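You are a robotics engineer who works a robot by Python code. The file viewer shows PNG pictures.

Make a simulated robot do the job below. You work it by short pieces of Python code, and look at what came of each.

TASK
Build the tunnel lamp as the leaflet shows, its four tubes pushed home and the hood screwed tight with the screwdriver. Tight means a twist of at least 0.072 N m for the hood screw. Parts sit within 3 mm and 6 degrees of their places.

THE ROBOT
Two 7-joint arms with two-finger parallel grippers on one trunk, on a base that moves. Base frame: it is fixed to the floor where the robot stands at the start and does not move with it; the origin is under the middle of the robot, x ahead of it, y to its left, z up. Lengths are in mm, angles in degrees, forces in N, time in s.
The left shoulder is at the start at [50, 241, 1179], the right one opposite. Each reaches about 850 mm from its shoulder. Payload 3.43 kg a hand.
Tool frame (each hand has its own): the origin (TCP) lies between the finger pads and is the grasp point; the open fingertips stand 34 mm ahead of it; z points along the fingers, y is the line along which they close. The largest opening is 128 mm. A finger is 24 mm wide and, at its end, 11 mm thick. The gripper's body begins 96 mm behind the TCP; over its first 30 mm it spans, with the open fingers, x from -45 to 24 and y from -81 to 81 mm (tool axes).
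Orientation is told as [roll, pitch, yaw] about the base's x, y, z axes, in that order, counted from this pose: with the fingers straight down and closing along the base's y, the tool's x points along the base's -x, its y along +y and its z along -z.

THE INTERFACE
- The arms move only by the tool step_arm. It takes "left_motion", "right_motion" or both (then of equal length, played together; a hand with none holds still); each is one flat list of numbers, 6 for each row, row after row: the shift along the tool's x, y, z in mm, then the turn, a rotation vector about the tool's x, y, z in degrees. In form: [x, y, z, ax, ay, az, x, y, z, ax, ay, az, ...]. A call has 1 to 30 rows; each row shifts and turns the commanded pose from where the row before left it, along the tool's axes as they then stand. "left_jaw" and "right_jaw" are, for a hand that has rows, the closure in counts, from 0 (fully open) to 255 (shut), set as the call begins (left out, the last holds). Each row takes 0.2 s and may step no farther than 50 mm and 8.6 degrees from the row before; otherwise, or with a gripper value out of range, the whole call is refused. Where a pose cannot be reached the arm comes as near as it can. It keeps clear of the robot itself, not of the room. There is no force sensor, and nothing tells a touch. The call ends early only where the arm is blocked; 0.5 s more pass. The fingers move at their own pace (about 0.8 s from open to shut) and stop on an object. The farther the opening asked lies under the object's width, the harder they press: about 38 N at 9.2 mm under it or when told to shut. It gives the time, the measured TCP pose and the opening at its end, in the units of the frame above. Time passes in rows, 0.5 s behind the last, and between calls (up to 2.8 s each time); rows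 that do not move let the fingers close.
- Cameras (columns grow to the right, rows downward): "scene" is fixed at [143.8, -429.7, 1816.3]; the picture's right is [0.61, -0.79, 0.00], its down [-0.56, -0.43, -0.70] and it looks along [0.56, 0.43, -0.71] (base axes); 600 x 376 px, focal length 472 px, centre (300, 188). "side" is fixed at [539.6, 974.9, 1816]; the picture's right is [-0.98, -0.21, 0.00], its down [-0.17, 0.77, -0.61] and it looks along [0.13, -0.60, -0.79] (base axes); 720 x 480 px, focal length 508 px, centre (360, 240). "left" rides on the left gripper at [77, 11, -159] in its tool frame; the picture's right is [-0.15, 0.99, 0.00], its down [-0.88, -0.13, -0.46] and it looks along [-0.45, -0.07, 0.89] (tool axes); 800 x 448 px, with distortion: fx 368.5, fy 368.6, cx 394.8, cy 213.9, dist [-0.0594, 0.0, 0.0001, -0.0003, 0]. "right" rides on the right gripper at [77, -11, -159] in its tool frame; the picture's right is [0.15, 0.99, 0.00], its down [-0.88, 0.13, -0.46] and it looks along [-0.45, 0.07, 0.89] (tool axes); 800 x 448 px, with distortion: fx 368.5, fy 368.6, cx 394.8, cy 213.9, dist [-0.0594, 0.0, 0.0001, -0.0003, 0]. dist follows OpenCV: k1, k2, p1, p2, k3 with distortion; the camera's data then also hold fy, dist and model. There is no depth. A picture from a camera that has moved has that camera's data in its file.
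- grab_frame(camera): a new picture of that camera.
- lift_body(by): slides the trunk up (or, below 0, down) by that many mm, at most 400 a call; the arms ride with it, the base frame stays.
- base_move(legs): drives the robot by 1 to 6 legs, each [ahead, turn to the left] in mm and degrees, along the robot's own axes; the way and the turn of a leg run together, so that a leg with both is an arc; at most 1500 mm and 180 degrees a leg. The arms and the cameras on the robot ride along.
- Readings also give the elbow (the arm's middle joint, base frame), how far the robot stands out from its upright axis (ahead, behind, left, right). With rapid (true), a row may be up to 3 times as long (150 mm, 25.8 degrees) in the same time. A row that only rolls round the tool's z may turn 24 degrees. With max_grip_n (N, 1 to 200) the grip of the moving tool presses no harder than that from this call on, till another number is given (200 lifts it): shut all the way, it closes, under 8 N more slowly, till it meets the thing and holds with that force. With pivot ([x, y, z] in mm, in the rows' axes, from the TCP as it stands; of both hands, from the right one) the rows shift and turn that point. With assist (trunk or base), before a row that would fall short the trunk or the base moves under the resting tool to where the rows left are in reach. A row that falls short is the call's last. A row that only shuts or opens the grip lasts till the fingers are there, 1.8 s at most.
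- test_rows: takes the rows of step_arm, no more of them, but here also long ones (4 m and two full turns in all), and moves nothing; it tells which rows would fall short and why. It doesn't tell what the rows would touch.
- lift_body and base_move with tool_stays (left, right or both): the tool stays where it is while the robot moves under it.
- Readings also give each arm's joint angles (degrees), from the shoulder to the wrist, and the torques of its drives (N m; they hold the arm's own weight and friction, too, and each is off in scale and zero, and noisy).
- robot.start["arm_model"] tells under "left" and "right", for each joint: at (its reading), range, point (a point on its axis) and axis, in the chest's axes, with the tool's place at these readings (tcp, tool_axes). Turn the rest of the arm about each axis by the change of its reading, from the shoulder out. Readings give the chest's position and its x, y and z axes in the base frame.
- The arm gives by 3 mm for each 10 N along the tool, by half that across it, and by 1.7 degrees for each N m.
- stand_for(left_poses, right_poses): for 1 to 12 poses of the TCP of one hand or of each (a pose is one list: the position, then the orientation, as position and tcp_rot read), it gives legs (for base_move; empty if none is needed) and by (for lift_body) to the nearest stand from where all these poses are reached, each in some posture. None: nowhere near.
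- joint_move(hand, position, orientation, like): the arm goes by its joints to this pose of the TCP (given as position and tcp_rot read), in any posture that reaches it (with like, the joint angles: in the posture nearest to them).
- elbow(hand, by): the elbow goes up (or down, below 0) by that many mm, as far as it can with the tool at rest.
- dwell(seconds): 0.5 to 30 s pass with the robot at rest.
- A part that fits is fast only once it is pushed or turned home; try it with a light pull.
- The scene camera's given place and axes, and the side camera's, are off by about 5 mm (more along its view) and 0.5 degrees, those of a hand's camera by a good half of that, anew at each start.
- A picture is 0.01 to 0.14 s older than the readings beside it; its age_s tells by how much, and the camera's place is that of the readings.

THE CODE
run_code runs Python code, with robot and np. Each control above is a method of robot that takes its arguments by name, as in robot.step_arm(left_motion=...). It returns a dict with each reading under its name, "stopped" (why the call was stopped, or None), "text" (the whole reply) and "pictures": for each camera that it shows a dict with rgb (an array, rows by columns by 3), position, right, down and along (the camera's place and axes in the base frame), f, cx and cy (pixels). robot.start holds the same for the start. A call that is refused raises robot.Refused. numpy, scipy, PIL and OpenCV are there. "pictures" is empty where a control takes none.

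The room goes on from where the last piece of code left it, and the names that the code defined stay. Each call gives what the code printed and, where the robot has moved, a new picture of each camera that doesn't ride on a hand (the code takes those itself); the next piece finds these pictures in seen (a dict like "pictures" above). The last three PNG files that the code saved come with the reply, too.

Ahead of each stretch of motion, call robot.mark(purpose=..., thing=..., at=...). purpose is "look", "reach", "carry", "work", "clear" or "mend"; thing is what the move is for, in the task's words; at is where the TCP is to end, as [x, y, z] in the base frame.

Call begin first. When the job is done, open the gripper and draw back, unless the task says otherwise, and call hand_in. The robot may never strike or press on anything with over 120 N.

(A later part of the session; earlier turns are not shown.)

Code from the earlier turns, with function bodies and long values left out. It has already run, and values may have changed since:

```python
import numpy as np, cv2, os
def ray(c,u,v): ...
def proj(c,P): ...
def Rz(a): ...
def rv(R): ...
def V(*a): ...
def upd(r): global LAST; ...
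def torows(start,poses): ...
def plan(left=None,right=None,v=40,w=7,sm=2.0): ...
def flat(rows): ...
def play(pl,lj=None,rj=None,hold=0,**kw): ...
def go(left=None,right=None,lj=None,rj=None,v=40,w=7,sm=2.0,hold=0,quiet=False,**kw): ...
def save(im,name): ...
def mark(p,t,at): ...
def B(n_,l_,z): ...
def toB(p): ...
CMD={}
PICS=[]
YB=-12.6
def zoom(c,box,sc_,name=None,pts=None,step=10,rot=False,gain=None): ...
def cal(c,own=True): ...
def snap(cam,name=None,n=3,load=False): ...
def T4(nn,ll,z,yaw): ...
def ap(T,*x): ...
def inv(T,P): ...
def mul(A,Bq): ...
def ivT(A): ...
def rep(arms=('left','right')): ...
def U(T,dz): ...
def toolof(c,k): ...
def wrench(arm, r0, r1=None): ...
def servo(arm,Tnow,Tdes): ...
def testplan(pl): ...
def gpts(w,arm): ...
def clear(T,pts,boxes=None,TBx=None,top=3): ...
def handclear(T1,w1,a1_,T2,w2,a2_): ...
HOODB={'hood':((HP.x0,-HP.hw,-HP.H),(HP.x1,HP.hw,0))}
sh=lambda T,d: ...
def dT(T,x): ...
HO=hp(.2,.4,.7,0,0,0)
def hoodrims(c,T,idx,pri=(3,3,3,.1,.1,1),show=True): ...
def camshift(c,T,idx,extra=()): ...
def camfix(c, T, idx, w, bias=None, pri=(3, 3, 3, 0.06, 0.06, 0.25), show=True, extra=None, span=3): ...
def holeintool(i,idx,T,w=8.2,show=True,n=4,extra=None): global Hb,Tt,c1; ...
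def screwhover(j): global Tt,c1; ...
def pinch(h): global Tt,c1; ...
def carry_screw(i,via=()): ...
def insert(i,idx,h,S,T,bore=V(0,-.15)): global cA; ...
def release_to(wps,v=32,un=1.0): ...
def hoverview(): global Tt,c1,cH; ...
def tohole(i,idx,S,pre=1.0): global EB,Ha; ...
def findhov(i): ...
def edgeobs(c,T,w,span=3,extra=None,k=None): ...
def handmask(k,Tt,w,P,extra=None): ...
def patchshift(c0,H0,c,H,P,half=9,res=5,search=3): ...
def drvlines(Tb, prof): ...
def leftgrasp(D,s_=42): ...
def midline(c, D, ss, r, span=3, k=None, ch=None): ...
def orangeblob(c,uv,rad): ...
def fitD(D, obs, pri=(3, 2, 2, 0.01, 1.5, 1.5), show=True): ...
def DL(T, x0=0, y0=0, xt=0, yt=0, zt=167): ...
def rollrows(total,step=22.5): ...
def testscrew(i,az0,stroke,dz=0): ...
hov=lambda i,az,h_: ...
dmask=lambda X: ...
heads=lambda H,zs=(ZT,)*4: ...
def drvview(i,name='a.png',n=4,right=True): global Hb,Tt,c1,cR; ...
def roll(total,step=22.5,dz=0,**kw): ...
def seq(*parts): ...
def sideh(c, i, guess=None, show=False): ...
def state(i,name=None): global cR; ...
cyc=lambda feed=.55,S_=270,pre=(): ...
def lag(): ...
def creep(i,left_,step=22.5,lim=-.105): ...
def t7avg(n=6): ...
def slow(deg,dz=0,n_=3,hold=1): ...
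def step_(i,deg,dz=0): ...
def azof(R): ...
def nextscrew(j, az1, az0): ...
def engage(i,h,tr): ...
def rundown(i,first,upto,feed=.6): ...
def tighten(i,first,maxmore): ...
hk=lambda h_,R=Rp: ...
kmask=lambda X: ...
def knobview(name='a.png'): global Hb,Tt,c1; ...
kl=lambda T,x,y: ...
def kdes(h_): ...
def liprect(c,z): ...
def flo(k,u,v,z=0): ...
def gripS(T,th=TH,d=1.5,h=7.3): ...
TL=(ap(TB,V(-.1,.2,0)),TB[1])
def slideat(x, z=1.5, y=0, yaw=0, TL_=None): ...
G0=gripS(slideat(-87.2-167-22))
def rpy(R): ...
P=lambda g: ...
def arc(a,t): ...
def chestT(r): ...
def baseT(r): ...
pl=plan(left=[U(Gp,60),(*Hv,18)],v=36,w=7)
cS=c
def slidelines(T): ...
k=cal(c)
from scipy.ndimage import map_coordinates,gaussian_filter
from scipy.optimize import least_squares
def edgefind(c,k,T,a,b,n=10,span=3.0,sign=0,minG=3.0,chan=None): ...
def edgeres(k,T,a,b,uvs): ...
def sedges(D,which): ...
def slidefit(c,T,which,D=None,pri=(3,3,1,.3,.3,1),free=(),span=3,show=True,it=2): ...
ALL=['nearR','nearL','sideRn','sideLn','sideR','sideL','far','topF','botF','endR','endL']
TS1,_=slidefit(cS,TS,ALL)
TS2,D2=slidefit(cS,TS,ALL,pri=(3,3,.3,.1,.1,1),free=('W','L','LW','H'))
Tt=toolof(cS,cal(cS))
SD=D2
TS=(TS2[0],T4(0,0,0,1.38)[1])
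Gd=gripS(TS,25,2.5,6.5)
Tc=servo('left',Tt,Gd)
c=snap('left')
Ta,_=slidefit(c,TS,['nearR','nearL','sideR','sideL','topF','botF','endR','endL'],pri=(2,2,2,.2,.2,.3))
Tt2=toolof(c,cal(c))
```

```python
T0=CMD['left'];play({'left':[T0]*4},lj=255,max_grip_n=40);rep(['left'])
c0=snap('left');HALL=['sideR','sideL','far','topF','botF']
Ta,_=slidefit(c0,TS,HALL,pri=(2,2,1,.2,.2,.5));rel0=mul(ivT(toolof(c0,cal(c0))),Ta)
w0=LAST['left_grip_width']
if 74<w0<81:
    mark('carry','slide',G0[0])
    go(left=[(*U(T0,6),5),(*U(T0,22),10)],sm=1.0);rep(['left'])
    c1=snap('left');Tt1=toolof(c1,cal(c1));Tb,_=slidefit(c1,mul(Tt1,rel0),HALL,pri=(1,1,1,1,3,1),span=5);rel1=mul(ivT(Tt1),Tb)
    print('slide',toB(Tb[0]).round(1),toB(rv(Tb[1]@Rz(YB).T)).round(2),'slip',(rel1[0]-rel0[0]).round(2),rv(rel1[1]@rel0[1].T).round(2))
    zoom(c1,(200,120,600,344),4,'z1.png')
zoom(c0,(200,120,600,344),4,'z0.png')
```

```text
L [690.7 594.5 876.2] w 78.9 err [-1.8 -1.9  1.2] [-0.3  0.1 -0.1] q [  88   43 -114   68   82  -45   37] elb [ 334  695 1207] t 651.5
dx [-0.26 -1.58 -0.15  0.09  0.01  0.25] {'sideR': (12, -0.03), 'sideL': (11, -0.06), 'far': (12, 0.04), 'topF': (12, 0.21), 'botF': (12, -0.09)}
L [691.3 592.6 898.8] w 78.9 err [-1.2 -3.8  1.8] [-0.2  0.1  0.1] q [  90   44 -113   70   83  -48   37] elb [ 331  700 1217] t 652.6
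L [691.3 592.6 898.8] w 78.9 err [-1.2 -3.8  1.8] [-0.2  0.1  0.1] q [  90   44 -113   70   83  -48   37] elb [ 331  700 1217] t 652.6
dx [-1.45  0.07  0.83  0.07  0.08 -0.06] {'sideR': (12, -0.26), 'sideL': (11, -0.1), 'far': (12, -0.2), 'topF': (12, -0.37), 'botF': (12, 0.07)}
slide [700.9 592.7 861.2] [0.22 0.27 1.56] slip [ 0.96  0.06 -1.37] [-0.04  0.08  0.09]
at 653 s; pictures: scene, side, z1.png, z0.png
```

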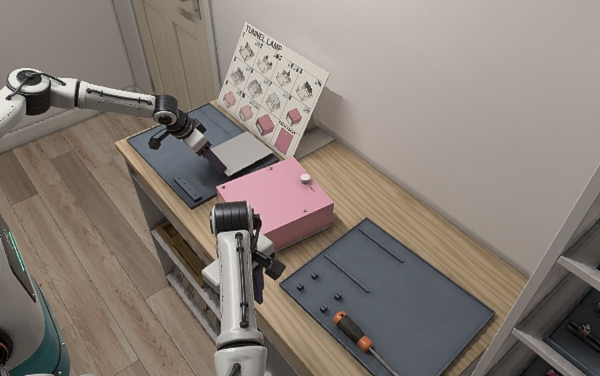

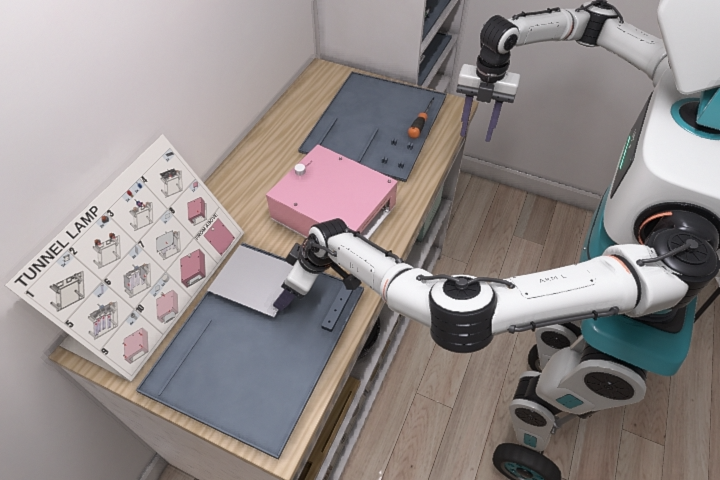

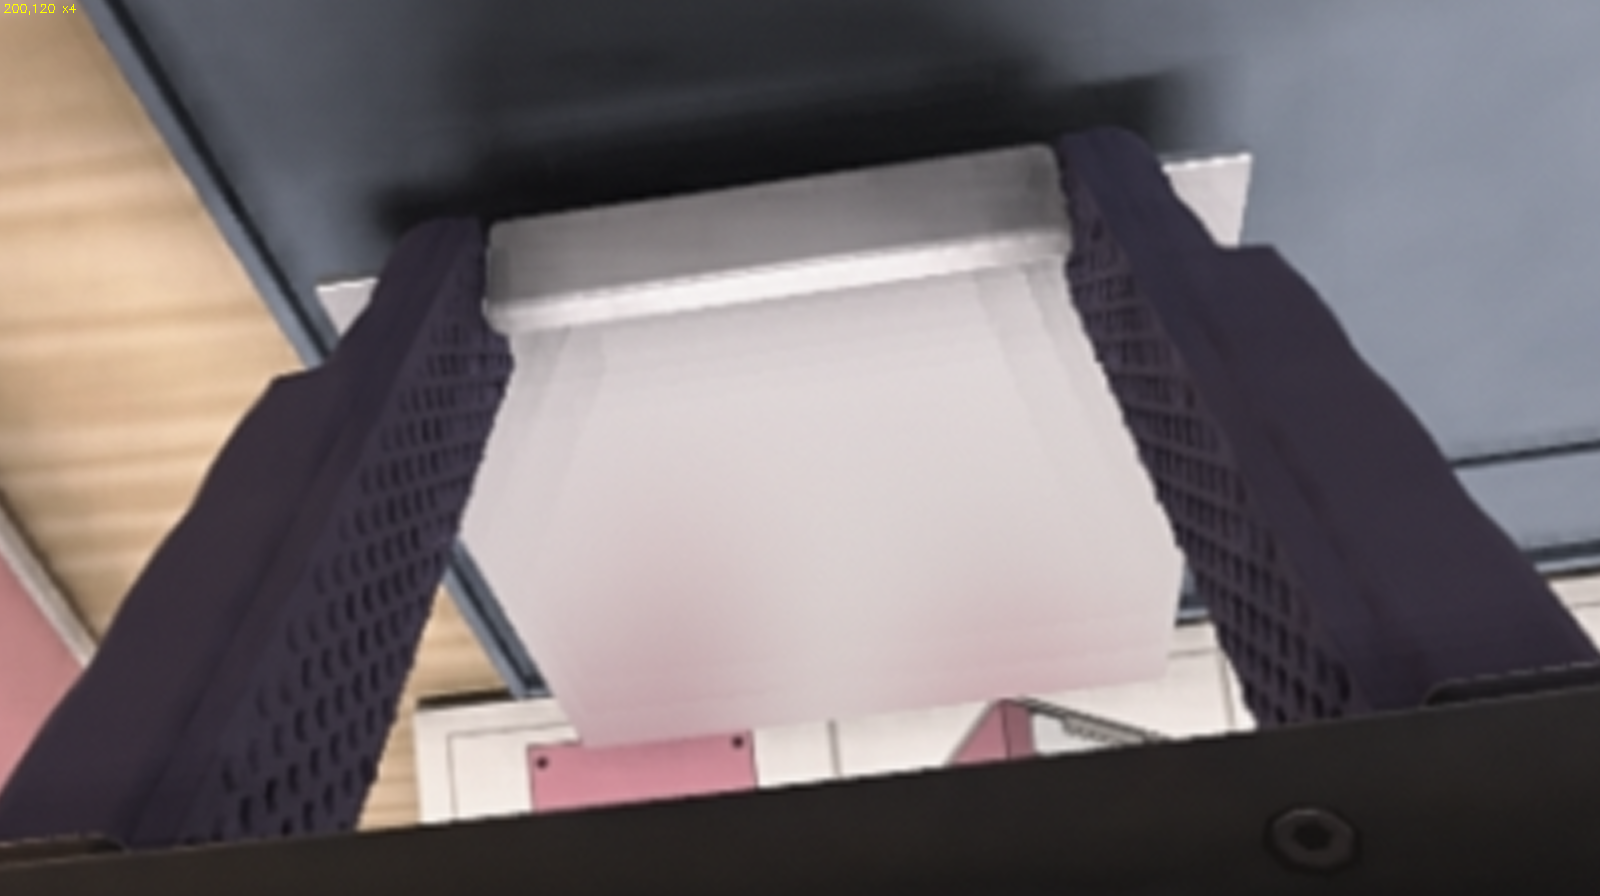

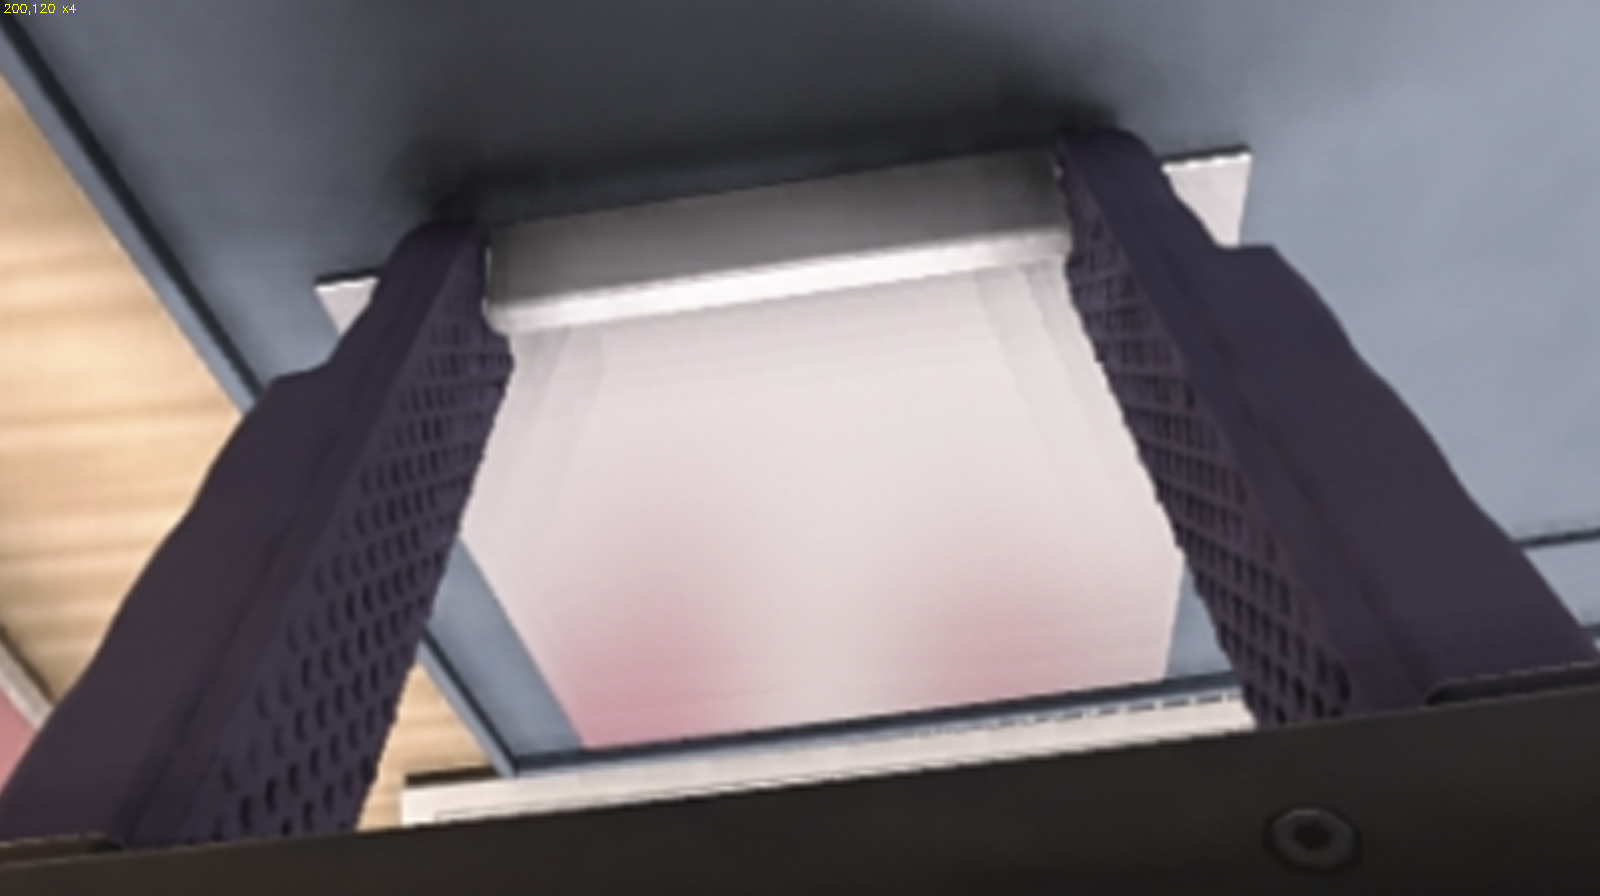

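```python
relS=rel0
def toolfor(Ts): return mul(Ts,ivT(relS))
def slidepts():
    W,L=SD['W'],SD['L'];g=np.linspace
    return np.array([(x,y,z) for x in g(2.5,L,18) for y in g(-W,W,15) for z in(0,2)]+[(x,y,z) for x in(-2.5,2.5) for y in g(-40,40,5) for z in(0,15.4)])
XS=-87.3-SD['L']-10
S0=slideat(XS,3.0)
wps=[toolfor(T4(640,583,868,0)),toolfor(T4(520,556,868,-2.5)),toolfor(T4(425,505,864,-5.5)),toolfor(slideat(XS-16,12,y=35)),(*toolfor(slideat(XS-10,5,y=2)),14),(*toolfor(S0),8)]
pl=plan(left=wps,v=32,w=6,sm=2.0);print(len(pl['left']));testplan(pl)
TBn=(B(0,0,0),Rz(YB))
BOX={'holder':((583,510,830),(607,634,851)),'tray':((566,505,830),(890,940,842.5)),'bench':((525,-263,700),(1093,1200,835.5))}
for T in pl['left']:
    Ts=mul(T,relS);print(toB(Ts[0]).round(),clear(Ts,slidepts(),HOODB,HO)[0][0],clear(Ts,slidepts(),BOX,TBn)[0][:2],clear(T,gpts(79,'left'),BOX,TBn)[0][:2],handclear(T,79,'left',CMD['right'],50,'right'))
def lamplines(T):
    Ls=[[(-87.3,-103.9,0),(-87.3,103.9,0)],[(-87.3,-103.9,-5.6),(-87.3,103.9,-5.6)]]
    for s in(1,-1):
        Ls+=[[(82,s*69,4.5),(-85,s*69,4.5),(-85,s*72,4.5),(82,s*72,4.5)],[(-85,s*69,4.5),(-85,s*69,0),(-85,s*72,0),(-85,s*72,4.5)],[(-87.7,s*75.6,53),(-87.7,s*75.6,.8),(-87.7,s*105,.8),(-87.7,s*105,85)]]
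    return [np.vstack([np.linspace(ap(T,V(*a)),ap(T,V(*b)),12) for a,b in zip(L[:-1],L[1:])]) for L in Ls]
k1=cal(c1);Tv=mul(mul(Tt1,ivT(toolfor(S0))),TL)
zoom(c1,(200,120,600,344),4,'z1.png',pts=[proj(k1,L) for L in lamplines(Tv)])
```

```text
19
every row is in reach
[697. 595. 860.] 89.1 (16.9, 'tray') (19.4, 'tray') 424
[675. 590. 863.] 81.1 (20.2, 'tray') (22.7, 'tray') 416
[646. 584. 867.] 70.5 (23.9, 'tray') (26.3, 'tray') 408
[616. 578. 868.] 61.4 (18.1, 'holder') (19.3, 'holder') 399
[587. 571. 868.] 54.0 (17.0, 'holder') (19.6, 'holder') 390
[557. 564. 868.] 46.1 (17.0, 'holder') (31.3, 'holder') 383
[528. 557. 868.] 36.3 (16.8, 'holder') (34.8, 'bench') 377
[500. 545. 867.] 22.0 (16.1, 'holder') (43.6, 'bench') 370
[473. 531. 866.] 4.3 (15.0, 'holder') (55.0, 'bench') 360
[447. 517. 865.] 12.0 (13.9, 'holder') (73.1, 'bench') 350
[429. 497. 863.] 27.8 (12.0, 'holder') (86.9, 'bench') 334
[424. 469. 860.] 30.0 (9.0, 'holder') (89.8, 'bench') 309
[422. 439. 857.] 27.8 (21.1, 'bench') (88.9, 'bench') 281
[422. 413. 853.] 25.6 (17.9, 'bench') (87.9, 'bench') 257
[422. 395. 851.] 23.3 (15.0, 'bench') (86.8, 'bench') 242
[422. 383. 848.] 20.8 (12.4, 'bench') (85.4, 'bench') 230
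[425. 374. 846.] 16.4 (10.2, 'bench') (81.6, 'bench') 223
[430. 371. 845.] 11.4 (9.0, 'bench') (76.8, 'bench') 220
[432. 371. 844.] 9.6 (8.6, 'bench') (75.1, 'bench') 219
at 653 s; pictures: scene, side, z1.png
```

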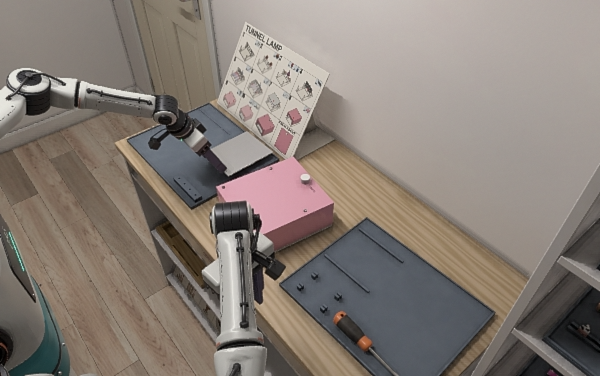

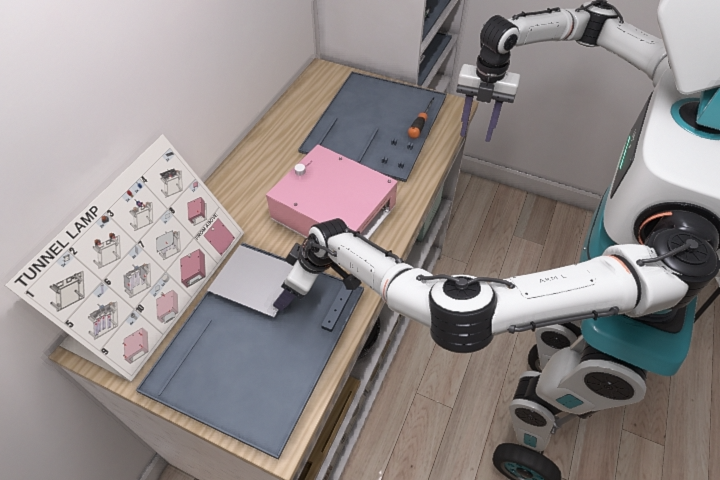

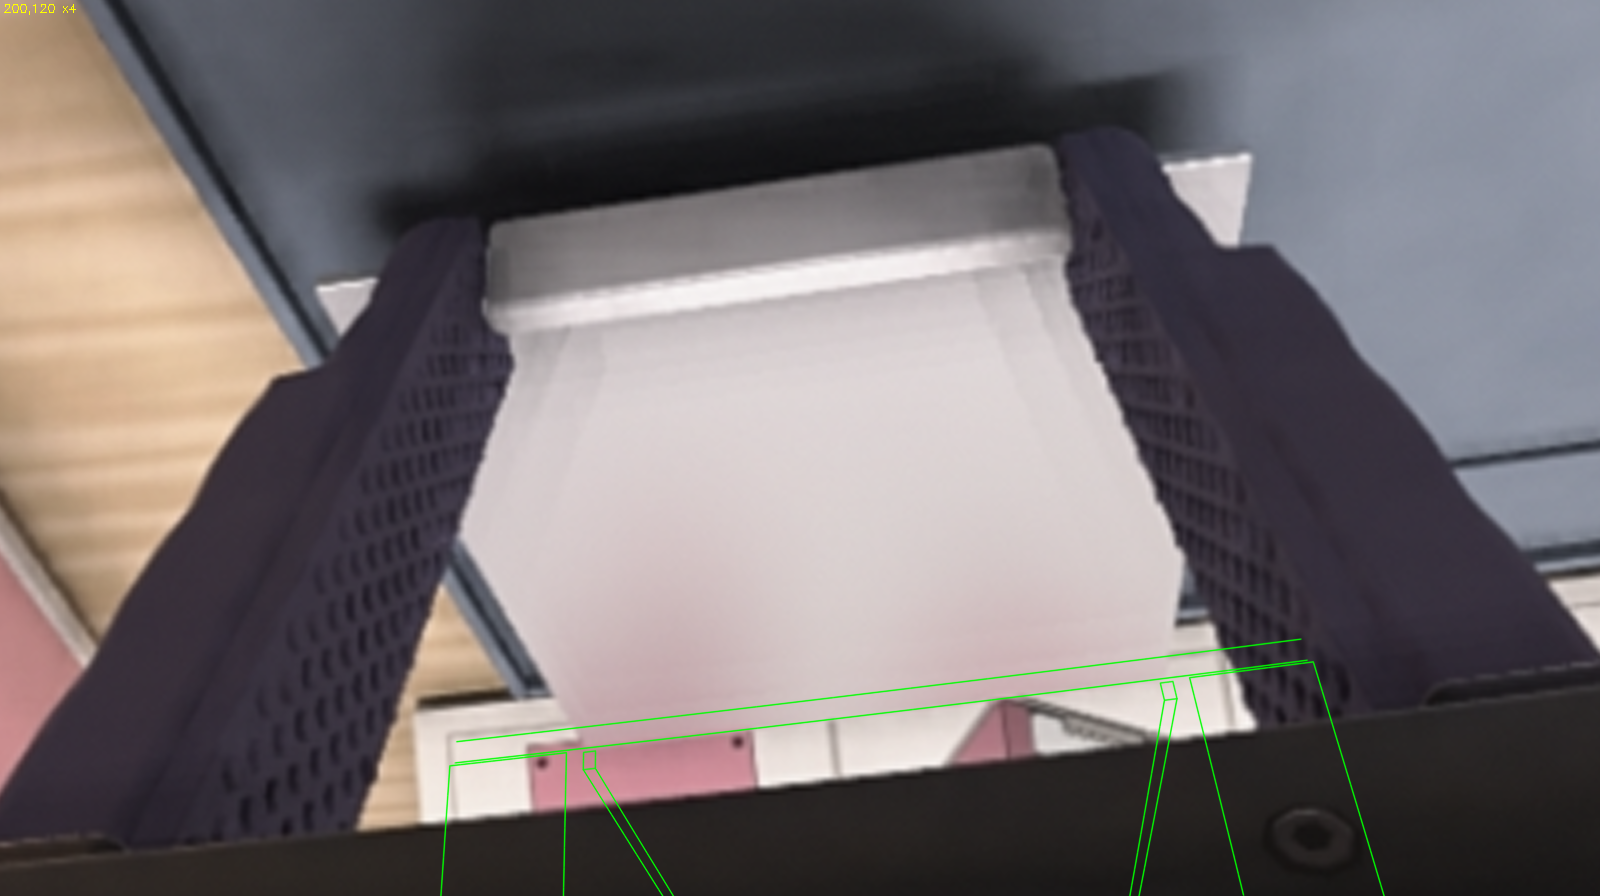

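```python
wps=[toolfor(T4(640,590,868,0)),toolfor(T4(500,580,869,-2)),toolfor(T4(428,548,869,-4.5)),toolfor(T4(422,450,866,-7)),toolfor(slideat(XS-14,11,y=25)),(*toolfor(slideat(XS-9,5,y=1)),14),(*toolfor(S0),8)]
pl=plan(left=wps,v=32,w=6,sm=2.0);print(len(pl['left']))
tx=robot.test_rows(left_motion=flat(torows(CMD['left'],pl['left'])))['text'];print(tx)
cl=[(clear(mul(T,relS),slidepts(),HOODB,HO)[0][0],clear(mul(T,relS),slidepts(),BOX,TBn)[0][0]) for T in pl['left']];print(cl)
if 'every row is in reach' in tx and min(x[0] for x in cl[:-3])>18:
    mark('carry','slide',toolfor(slideat(-89,0))[0])
    play(pl);rep(['left']);rB=LAST
    c2=snap('left');k2=cal(c2);Tt2=toolof(c2,k2)
    zoom(c2,(290,250,530,345),7,'z1.png',pts=[proj(k2,L) for L in lamplines(TL)+slidelines(mul(Tt2,relS))[:0]])
    zoom(c2,(290,250,530,345),7,'z0.png')
    save(cv2.resize(c2['rgb'],None,fx=1.6,fy=1.6,interpolation=cv2.INTER_CUBIC),'l.png')
    Ts=mul(Tt2,relS);print('slide in lamp',inv(TL,Ts[0]).round(2),rv(TL[1].T@Ts[1]).round(2),inv(TL,ap(Ts,V(SD['L'],0,0))).round(2))
```

```text
19
every row is in reach
[(89.8, 17.0), (83.9, 20.5), (76.3, 24.2), (71.8, 17.3), (69.0, 17.4), (65.6, 17.6), (61.3, 17.9), (51.7, 18.0), (35.8, 18.0), (29.3, 17.8), (33.4, 17.1), (31.5, 16.2), (29.5, 14.7), (26.7, 24.3), (23.6, 17.6), (20.7, 13.3), (16.3, 10.6), (11.4, 9.1), (9.6, 8.6)]
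L [419.1 369.9 885.7] w 78.9 err [-1.1 -2.9  3.3] [-0.6 -0.1 -0. ] q [  84   38 -113  130   42  -74   99] elb [ 350  672 1192] t 656.8
slide in lamp [-269.01   -3.34    6.26] [-0.57 -0.23 -0.02] [-97.72  -3.38   6.95]
at 657 s; pictures: scene, side, z1.png, z0.png, l.png
```

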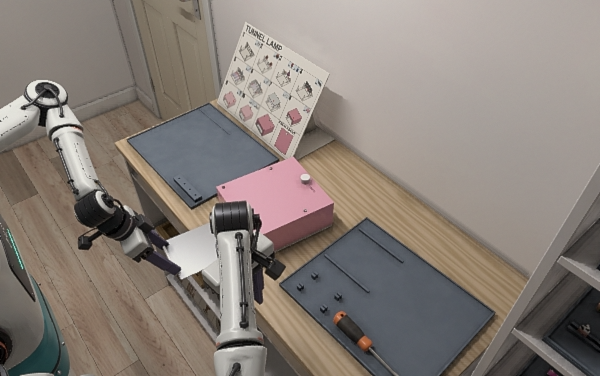

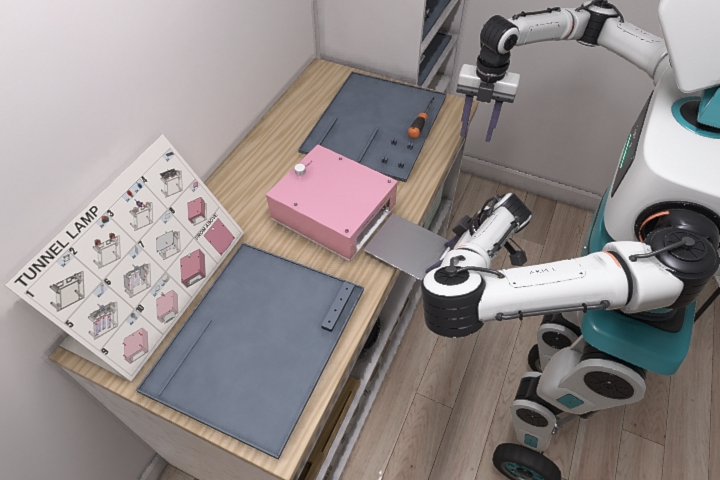

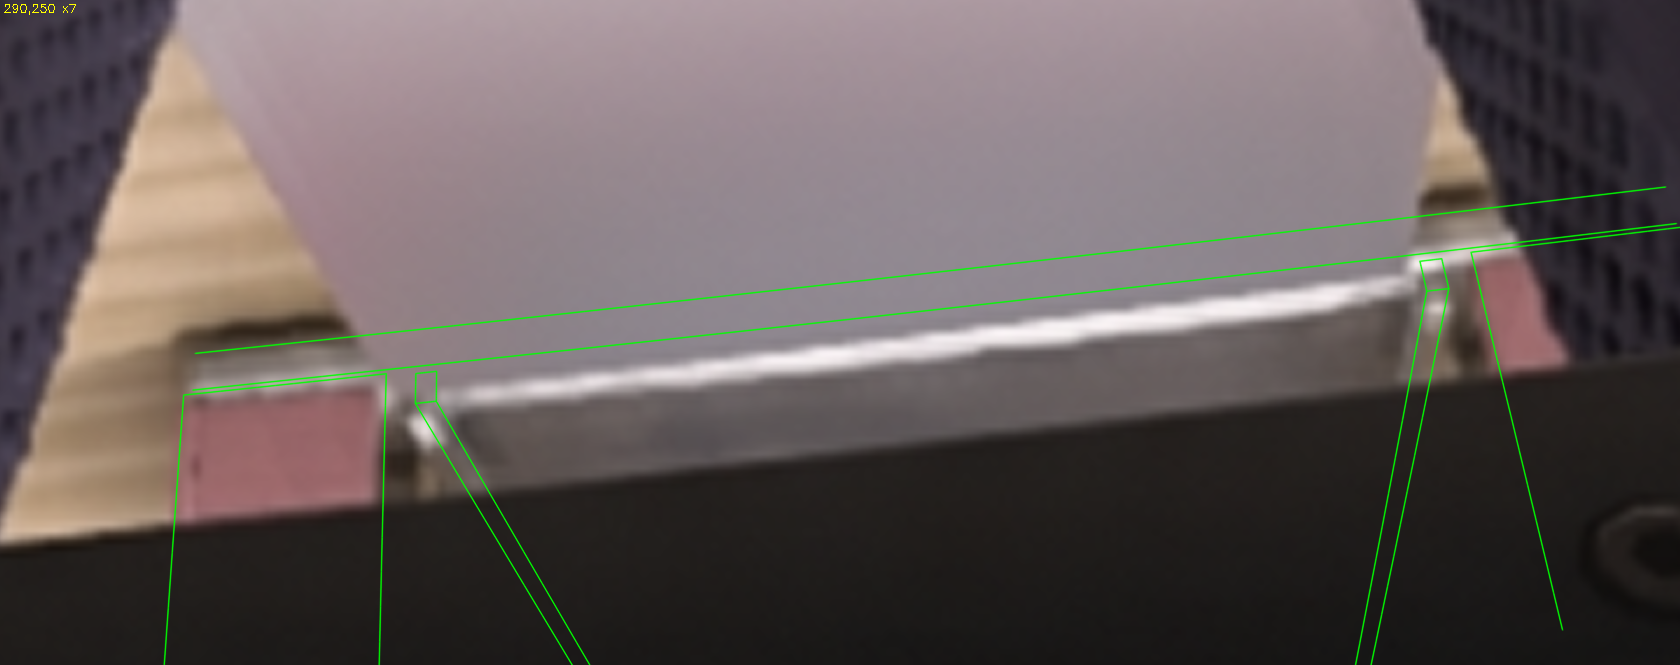

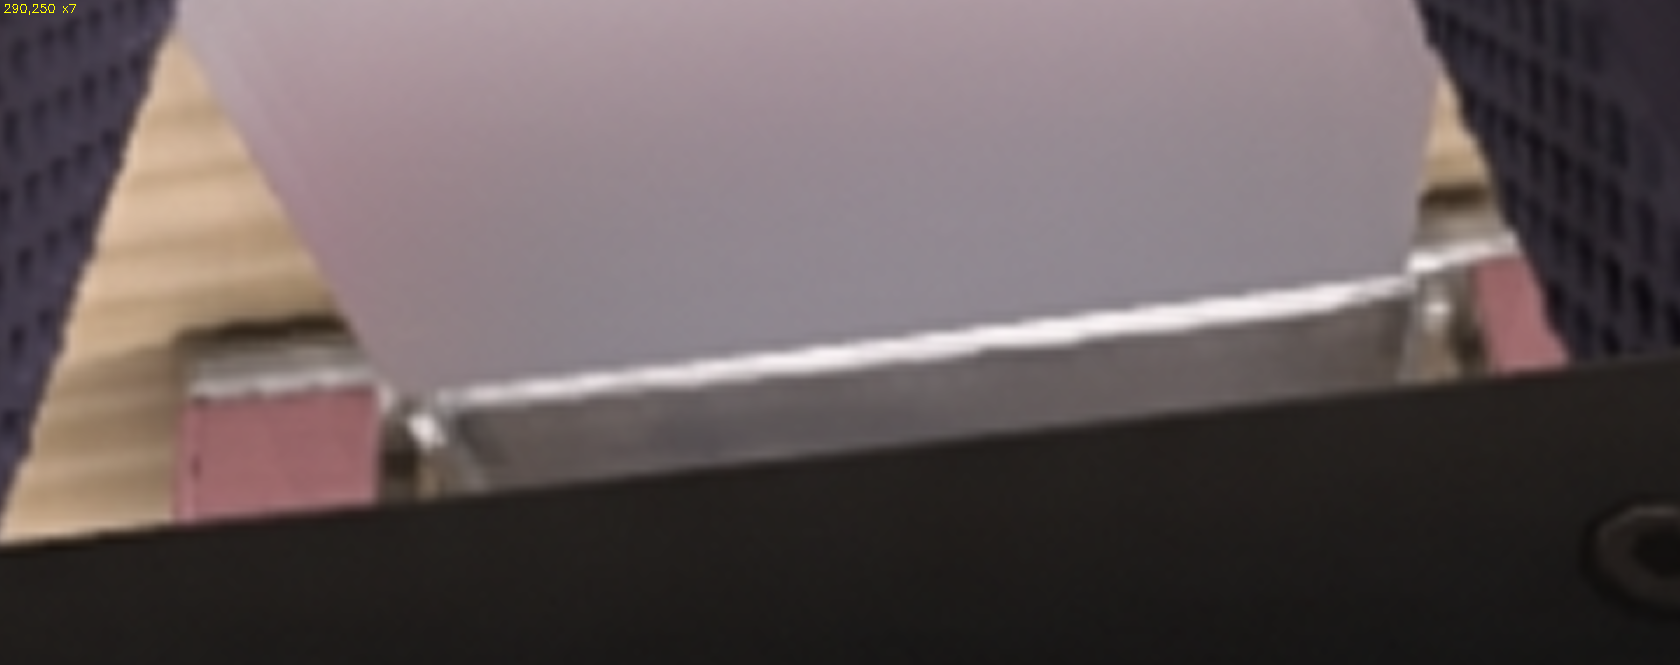

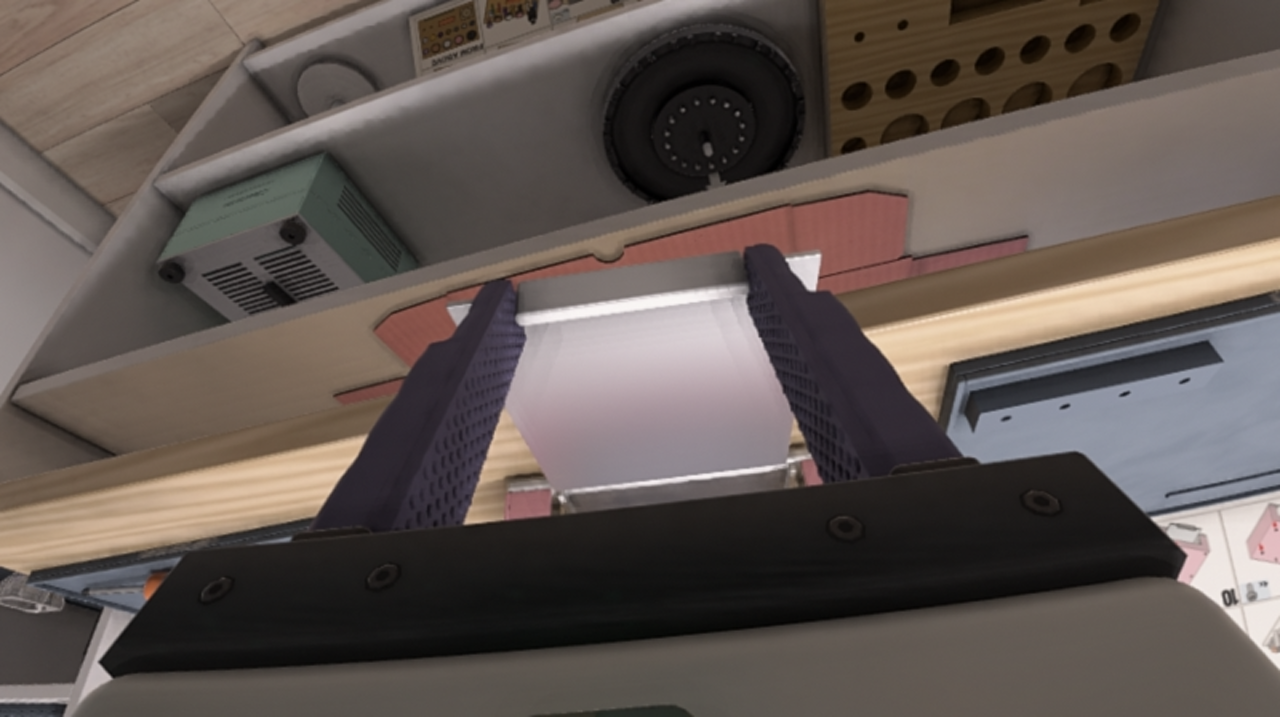

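```python
Tb,_=slidefit(c2,mul(Tt2,relS),['sideR','sideL','topF','sideRn','sideLn'],pri=(.3,.5,.3,.3,1,.5),span=3)
print('fit',inv(TL,Tb[0]).round(2),rv(TL[1].T@Tb[1]).round(2),inv(TL,ap(Tb,V(SD['L'],0,0))).round(2))
def jambfit(c,T,show=True,zs=(3,14),front=True):
    k=cal(c);pink=(1,-1.4,.4);E={}
    for s in(1,-1): E[s]=((-87.6,s*76.1,zs[0]),(-87.6,s*76.1,zs[1]))
    ob={n_:edgefind(c,k,T,*e,n=6,span=3,chan=pink,minG=2) for n_,e in E.items()}
    ys={}
    for s in E:
        yy=[]
        for uv in ob[s]:
            o,d=ray(k,*uv);o_=inv(T,o);d_=T[1].T@d;yy.append((o_+d_*(-87.6-o_[0])/d_[0])[1])
        ys[s]=(round(float(np.median(yy)),2),len(yy),round(float(np.std(yy)),2)) if yy else None
    if show: print('jambs',ys)
    return ys
ys=jambfit(c2,TL);dy=(ys[1][0]+ys[-1][0])/2
TL=(ap(TL,V(0,dy,0)),TL[1])
Ts=mul(Tt2,relS)
S1=slideat(-88.5-SD['L'],2.4)
def toCMD(Ts_now,Ts_des):
    D=mul(Ts_des,ivT(Ts_now));return mul(D,CMD['left'])
Tc=toCMD(Ts,S1);print(toB(Tc[0]-CMD['left'][0]).round(2))
go(left=[(*Tc,4)],sm=1.0);rB=LAST
def state(name='z0.png',box=(290,250,530,345),sc_=7,zs=(3,14)):
    global cN,TsN
    cN=snap('left');kN=cal(cN);TtN=toolof(cN,kN);TsN=mul(TtN,relS)
    print('slide in lamp',inv(TL,TsN[0]).round(2),rv(TL[1].T@TsN[1]).round(2),'far',inv(TL,ap(TsN,V(SD['L'],0,0))).round(2))
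    ys=jambfit(cN,TL,zs=zs)
    zoom(cN,box,sc_,'z1.png',pts=[proj(kN,L) for L in lamplines(TL)+slidelines2(TsN)]);zoom(cN,box,sc_,name)
    return ys
def slidelines2(T):
    W,L,LW,H=SD['W'],SD['L'],SD['LW'],SD['H']
    Ls=[[(2.5,-W,2),(L,-W,2),(L,W,2),(2.5,W,2),(2.5,-W,2)],[(-2.5,-LW,H),(-2.5,-LW,0),(-2.5,LW,0),(-2.5,LW,H),(-2.5,-LW,H)]]
    return [np.vstack([np.linspace(ap(T,V(*a)),ap(T,V(*b)),12) for a,b in zip(L_[:-1],L_[1:])]) for L_ in Ls]
state()
```

```text
dx [-0.86  0.33  0.18  0.09 -0.23 -0.19] {'sideR': (10, -0.1), 'sideL': (10, 0.05), 'topF': (12, -0.13), 'sideRn': (3, -0.22), 'sideLn': (3, 0.28)}
fit [-269.87   -3.      6.43] [-0.49 -0.47 -0.21] [-98.58  -3.62   7.84]
jambs {1: (74.92, 6, 0.22), -1: (-76.55, 6, 0.05)}
[ 9.57  0.78 -3.77]
L [428.8 371.3 881.3] w 78.9 err [-0.9 -2.4  2.7] [-0.4 -0.1  0. ] q [  85   37 -114  128   43  -73   97] elb [ 351  668 1196] t 658.1
slide in lamp [-259.33    1.2     0.88] [ 0.15  0.09 -0.01] far [-88.03   1.18   0.6 ]
jambs {1: (76.6, 6, 0.11), -1: (-74.55, 6, 0.03)}
at 658 s; pictures: scene, side, z1.png, z0.png
```

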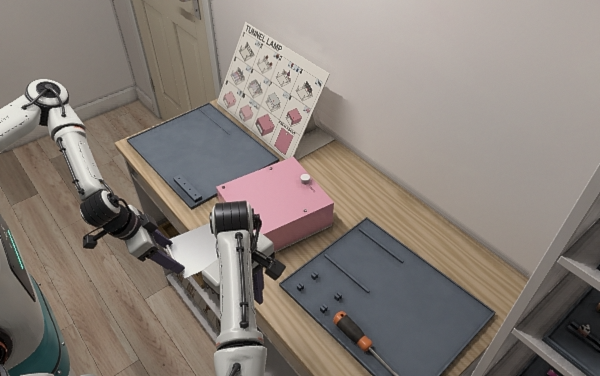

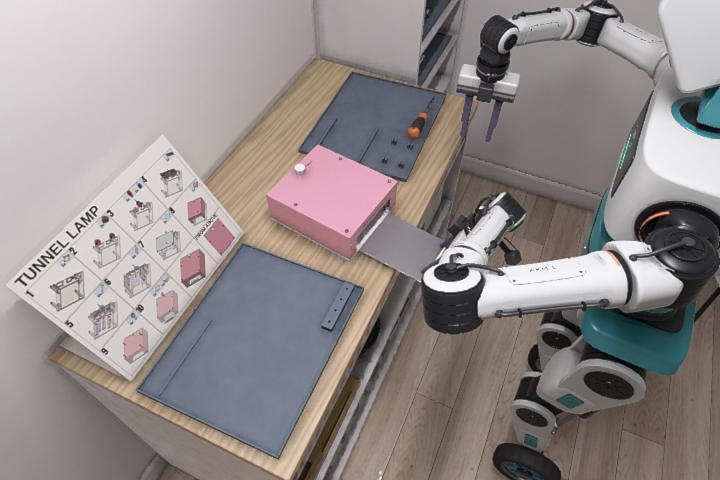

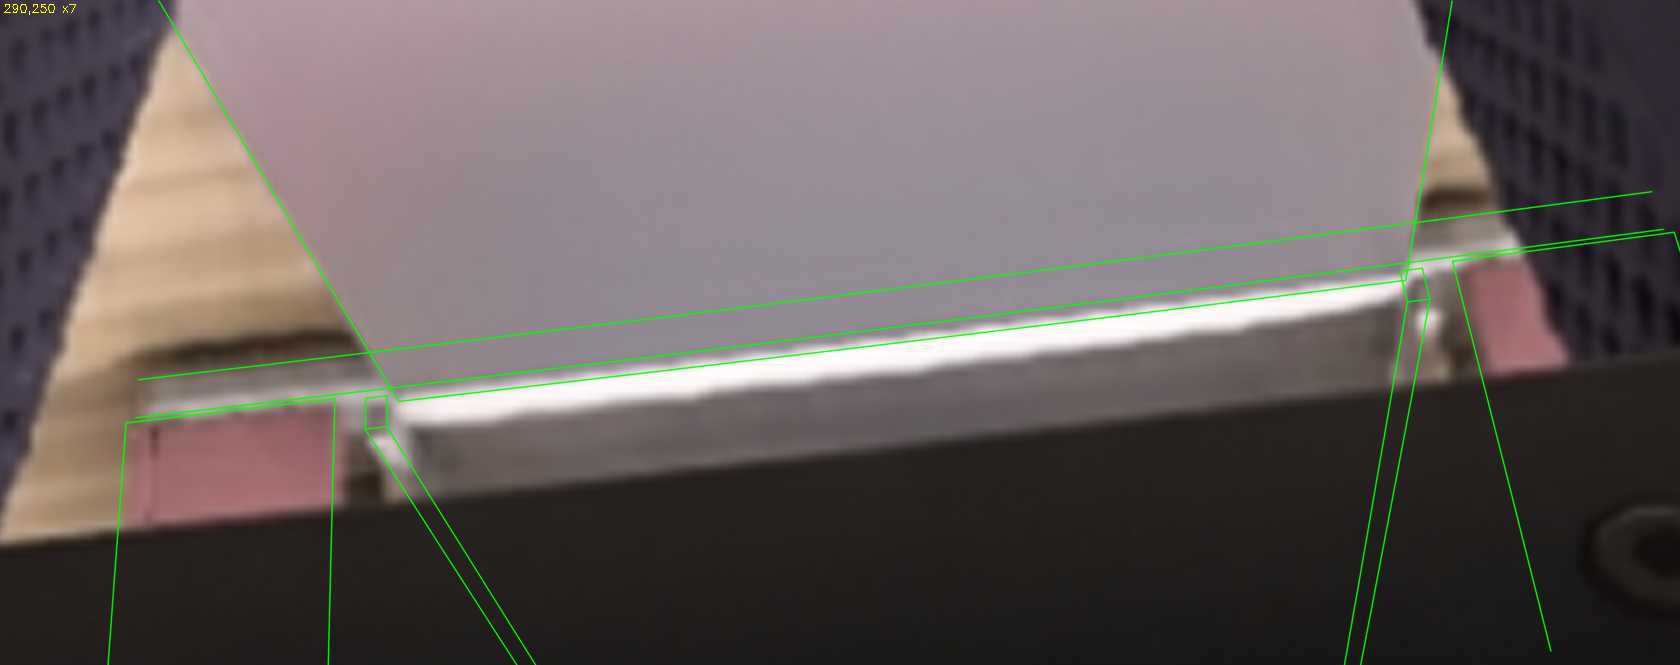

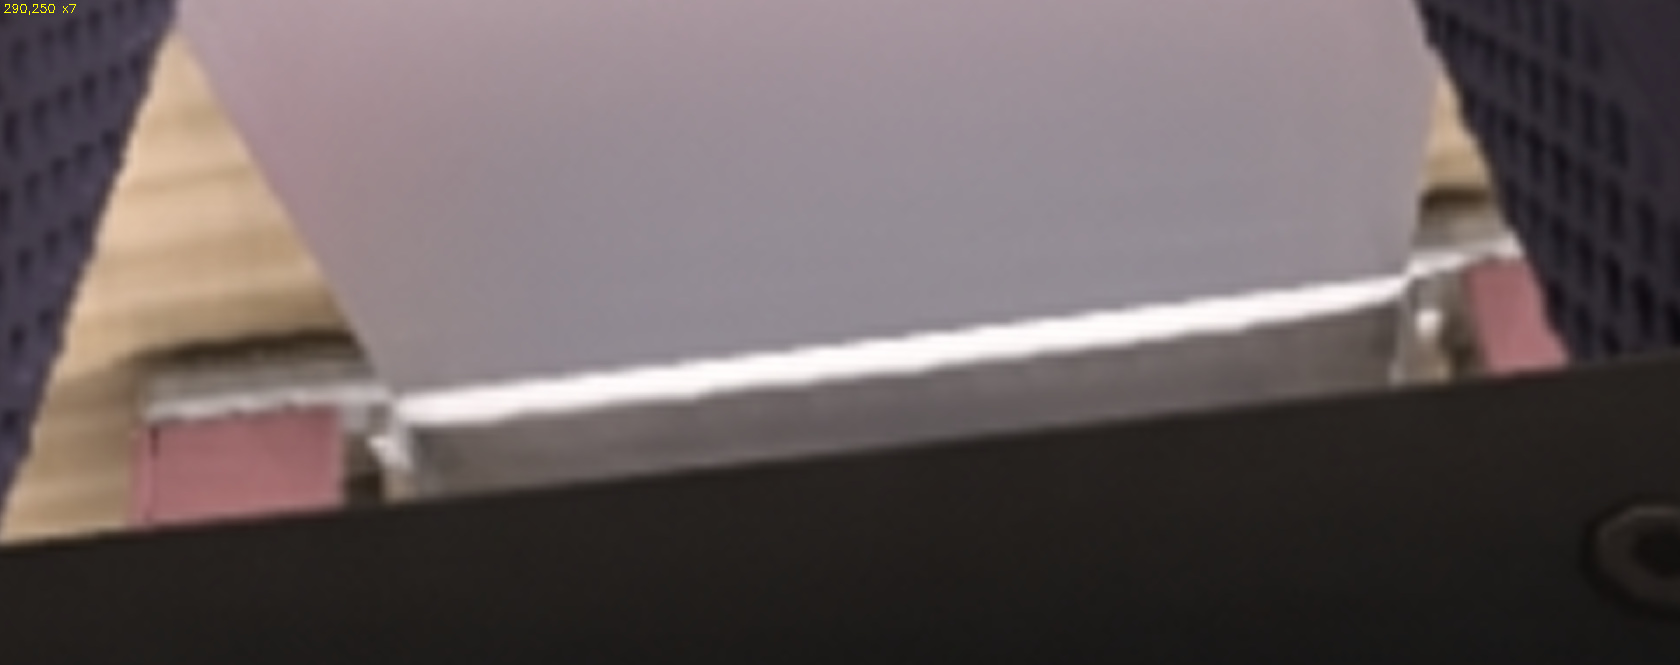

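```python
TL=(ap(TL,V(0,0.9,0)),TL[1])
C0s=CMD['left'];ex,ey,ez=TL[1].T
def adv(x,z=0,y=0,T=None): return sh(T or C0s,ex*x+ey*y+ez*z)
mark('work','slide',toolfor(slideat(-89,0))[0])
play({'left':[adv(0,1.2),adv(1,1.7),adv(3.5,1.7),adv(7,1.7),adv(11,1.7),adv(14.5,1.7),adv(16,1.7)]});rep(['left'])
print(wrench('left',rB));state(zs=(3,18))
```

```text
L [444.1 369.  882.1] w 78.9 err [-1.5 -2.3  1.8] [-0.5 -0.1  0.1] q [  86   36 -113  125   45  -72   95] elb [ 354  664 1199] t 659.6
[ 0.7   0.6  -2.1  -0.19 -0.05 -0.12]
slide in lamp [-244.91   -0.59    2.31] [0.07 0.09 0.03] far [-73.62  -0.5    2.05]
jambs {1: (75.66, 6, 0.06), -1: (-76.52, 6, 0.09)}
at 660 s; pictures: scene, side, z1.png, z0.png
```

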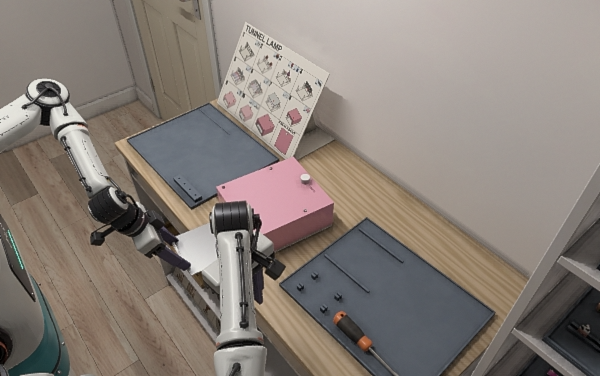

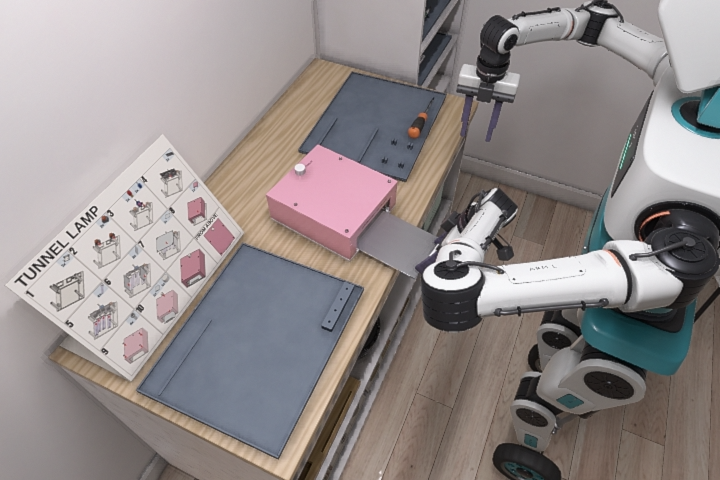

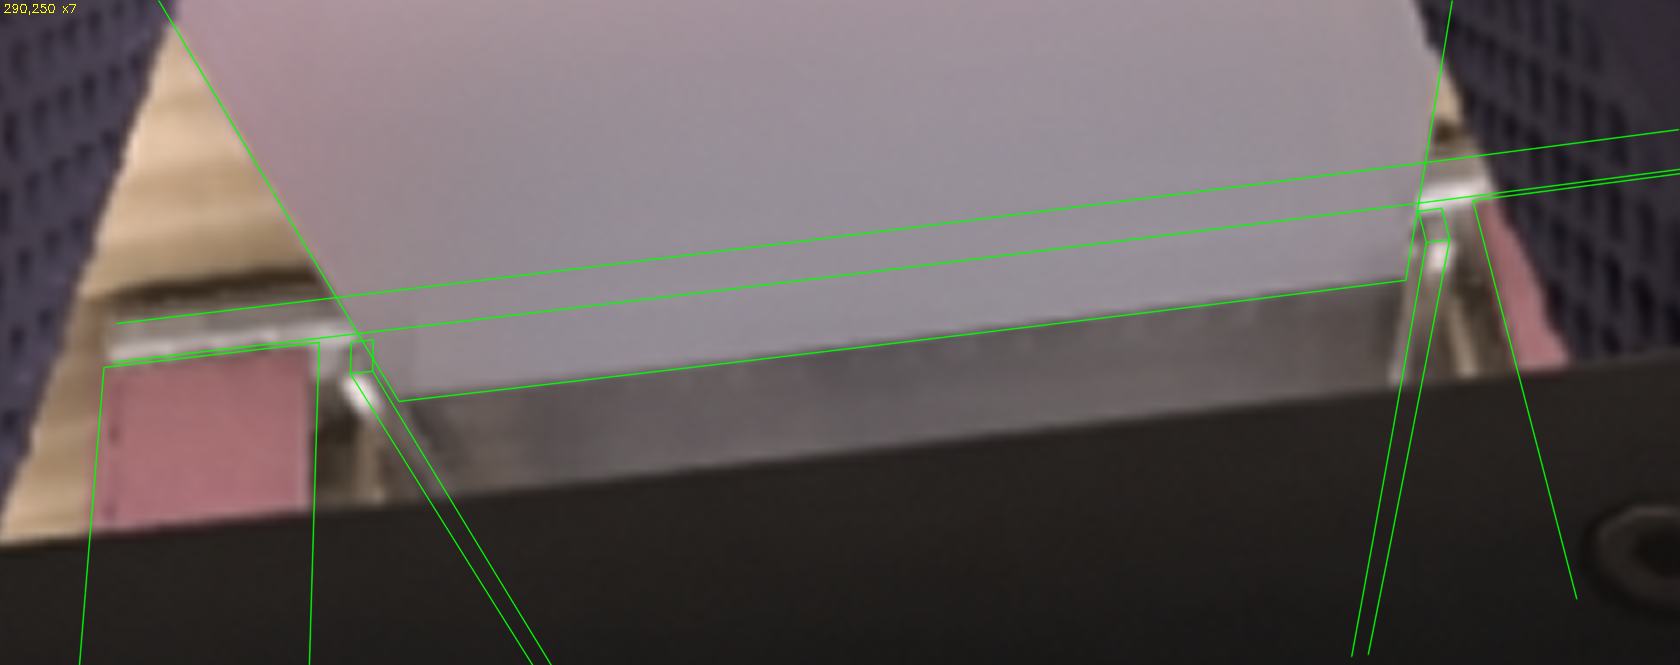

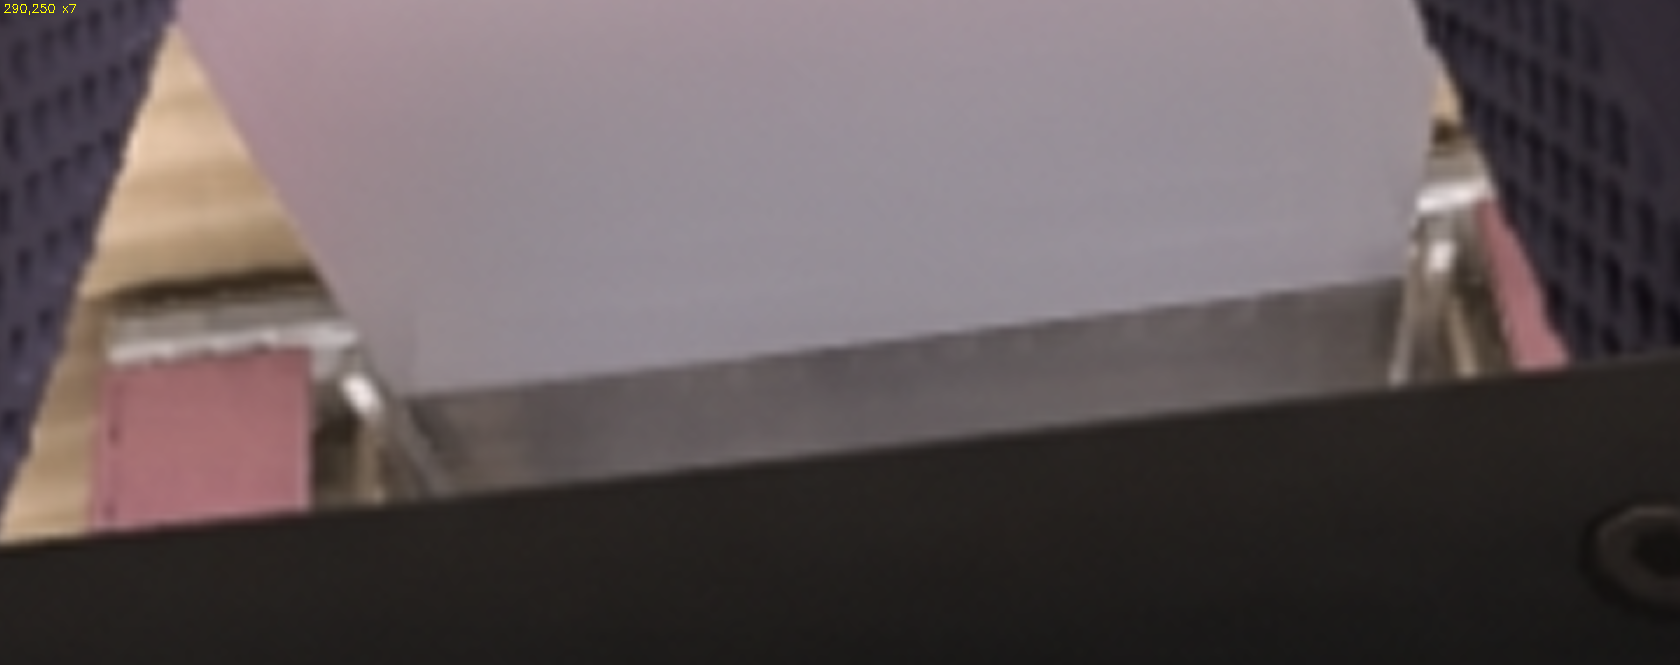

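```python
rC=LAST
print('finger clearance at home',clear(toolfor(slideat(-87,0)),gpts(79,'left'),{'lintel':((-87.7,-105,53),(151,105,85.1))},TL))
pl=plan(left=[(*adv(40,1.1),12),(*adv(140,.9),16),(*adv(156,.9),8)],sm=1.0);print(len(pl['left']))
play(pl);rep(['left']);print(wrench('left',rC))
state(box=(130,120,680,345),sc_=3,zs=(20,45))
```

```text
finger clearance at home [(4.0, 'lintel', [-12, 60, -9])]
12
L [583.4 349.9 883.3] w 78.9 err [-0.6 -0.9  3.8] [-0.5  0.  -0.2] q [  87   28 -110   94   60  -60   73] elb [ 376  624 1202] t 662.3
[-3.6  -1.6  -2.4   0.12 -0.56  0.03]
slide in lamp [-104.11    0.71    3.44] [-0.03  0.13 -0.17] far [67.18  0.21  3.06]
jambs {1: (76.78, 3, 0.57), -1: None}
at 662 s; pictures: scene, side, z1.png, z0.png
```

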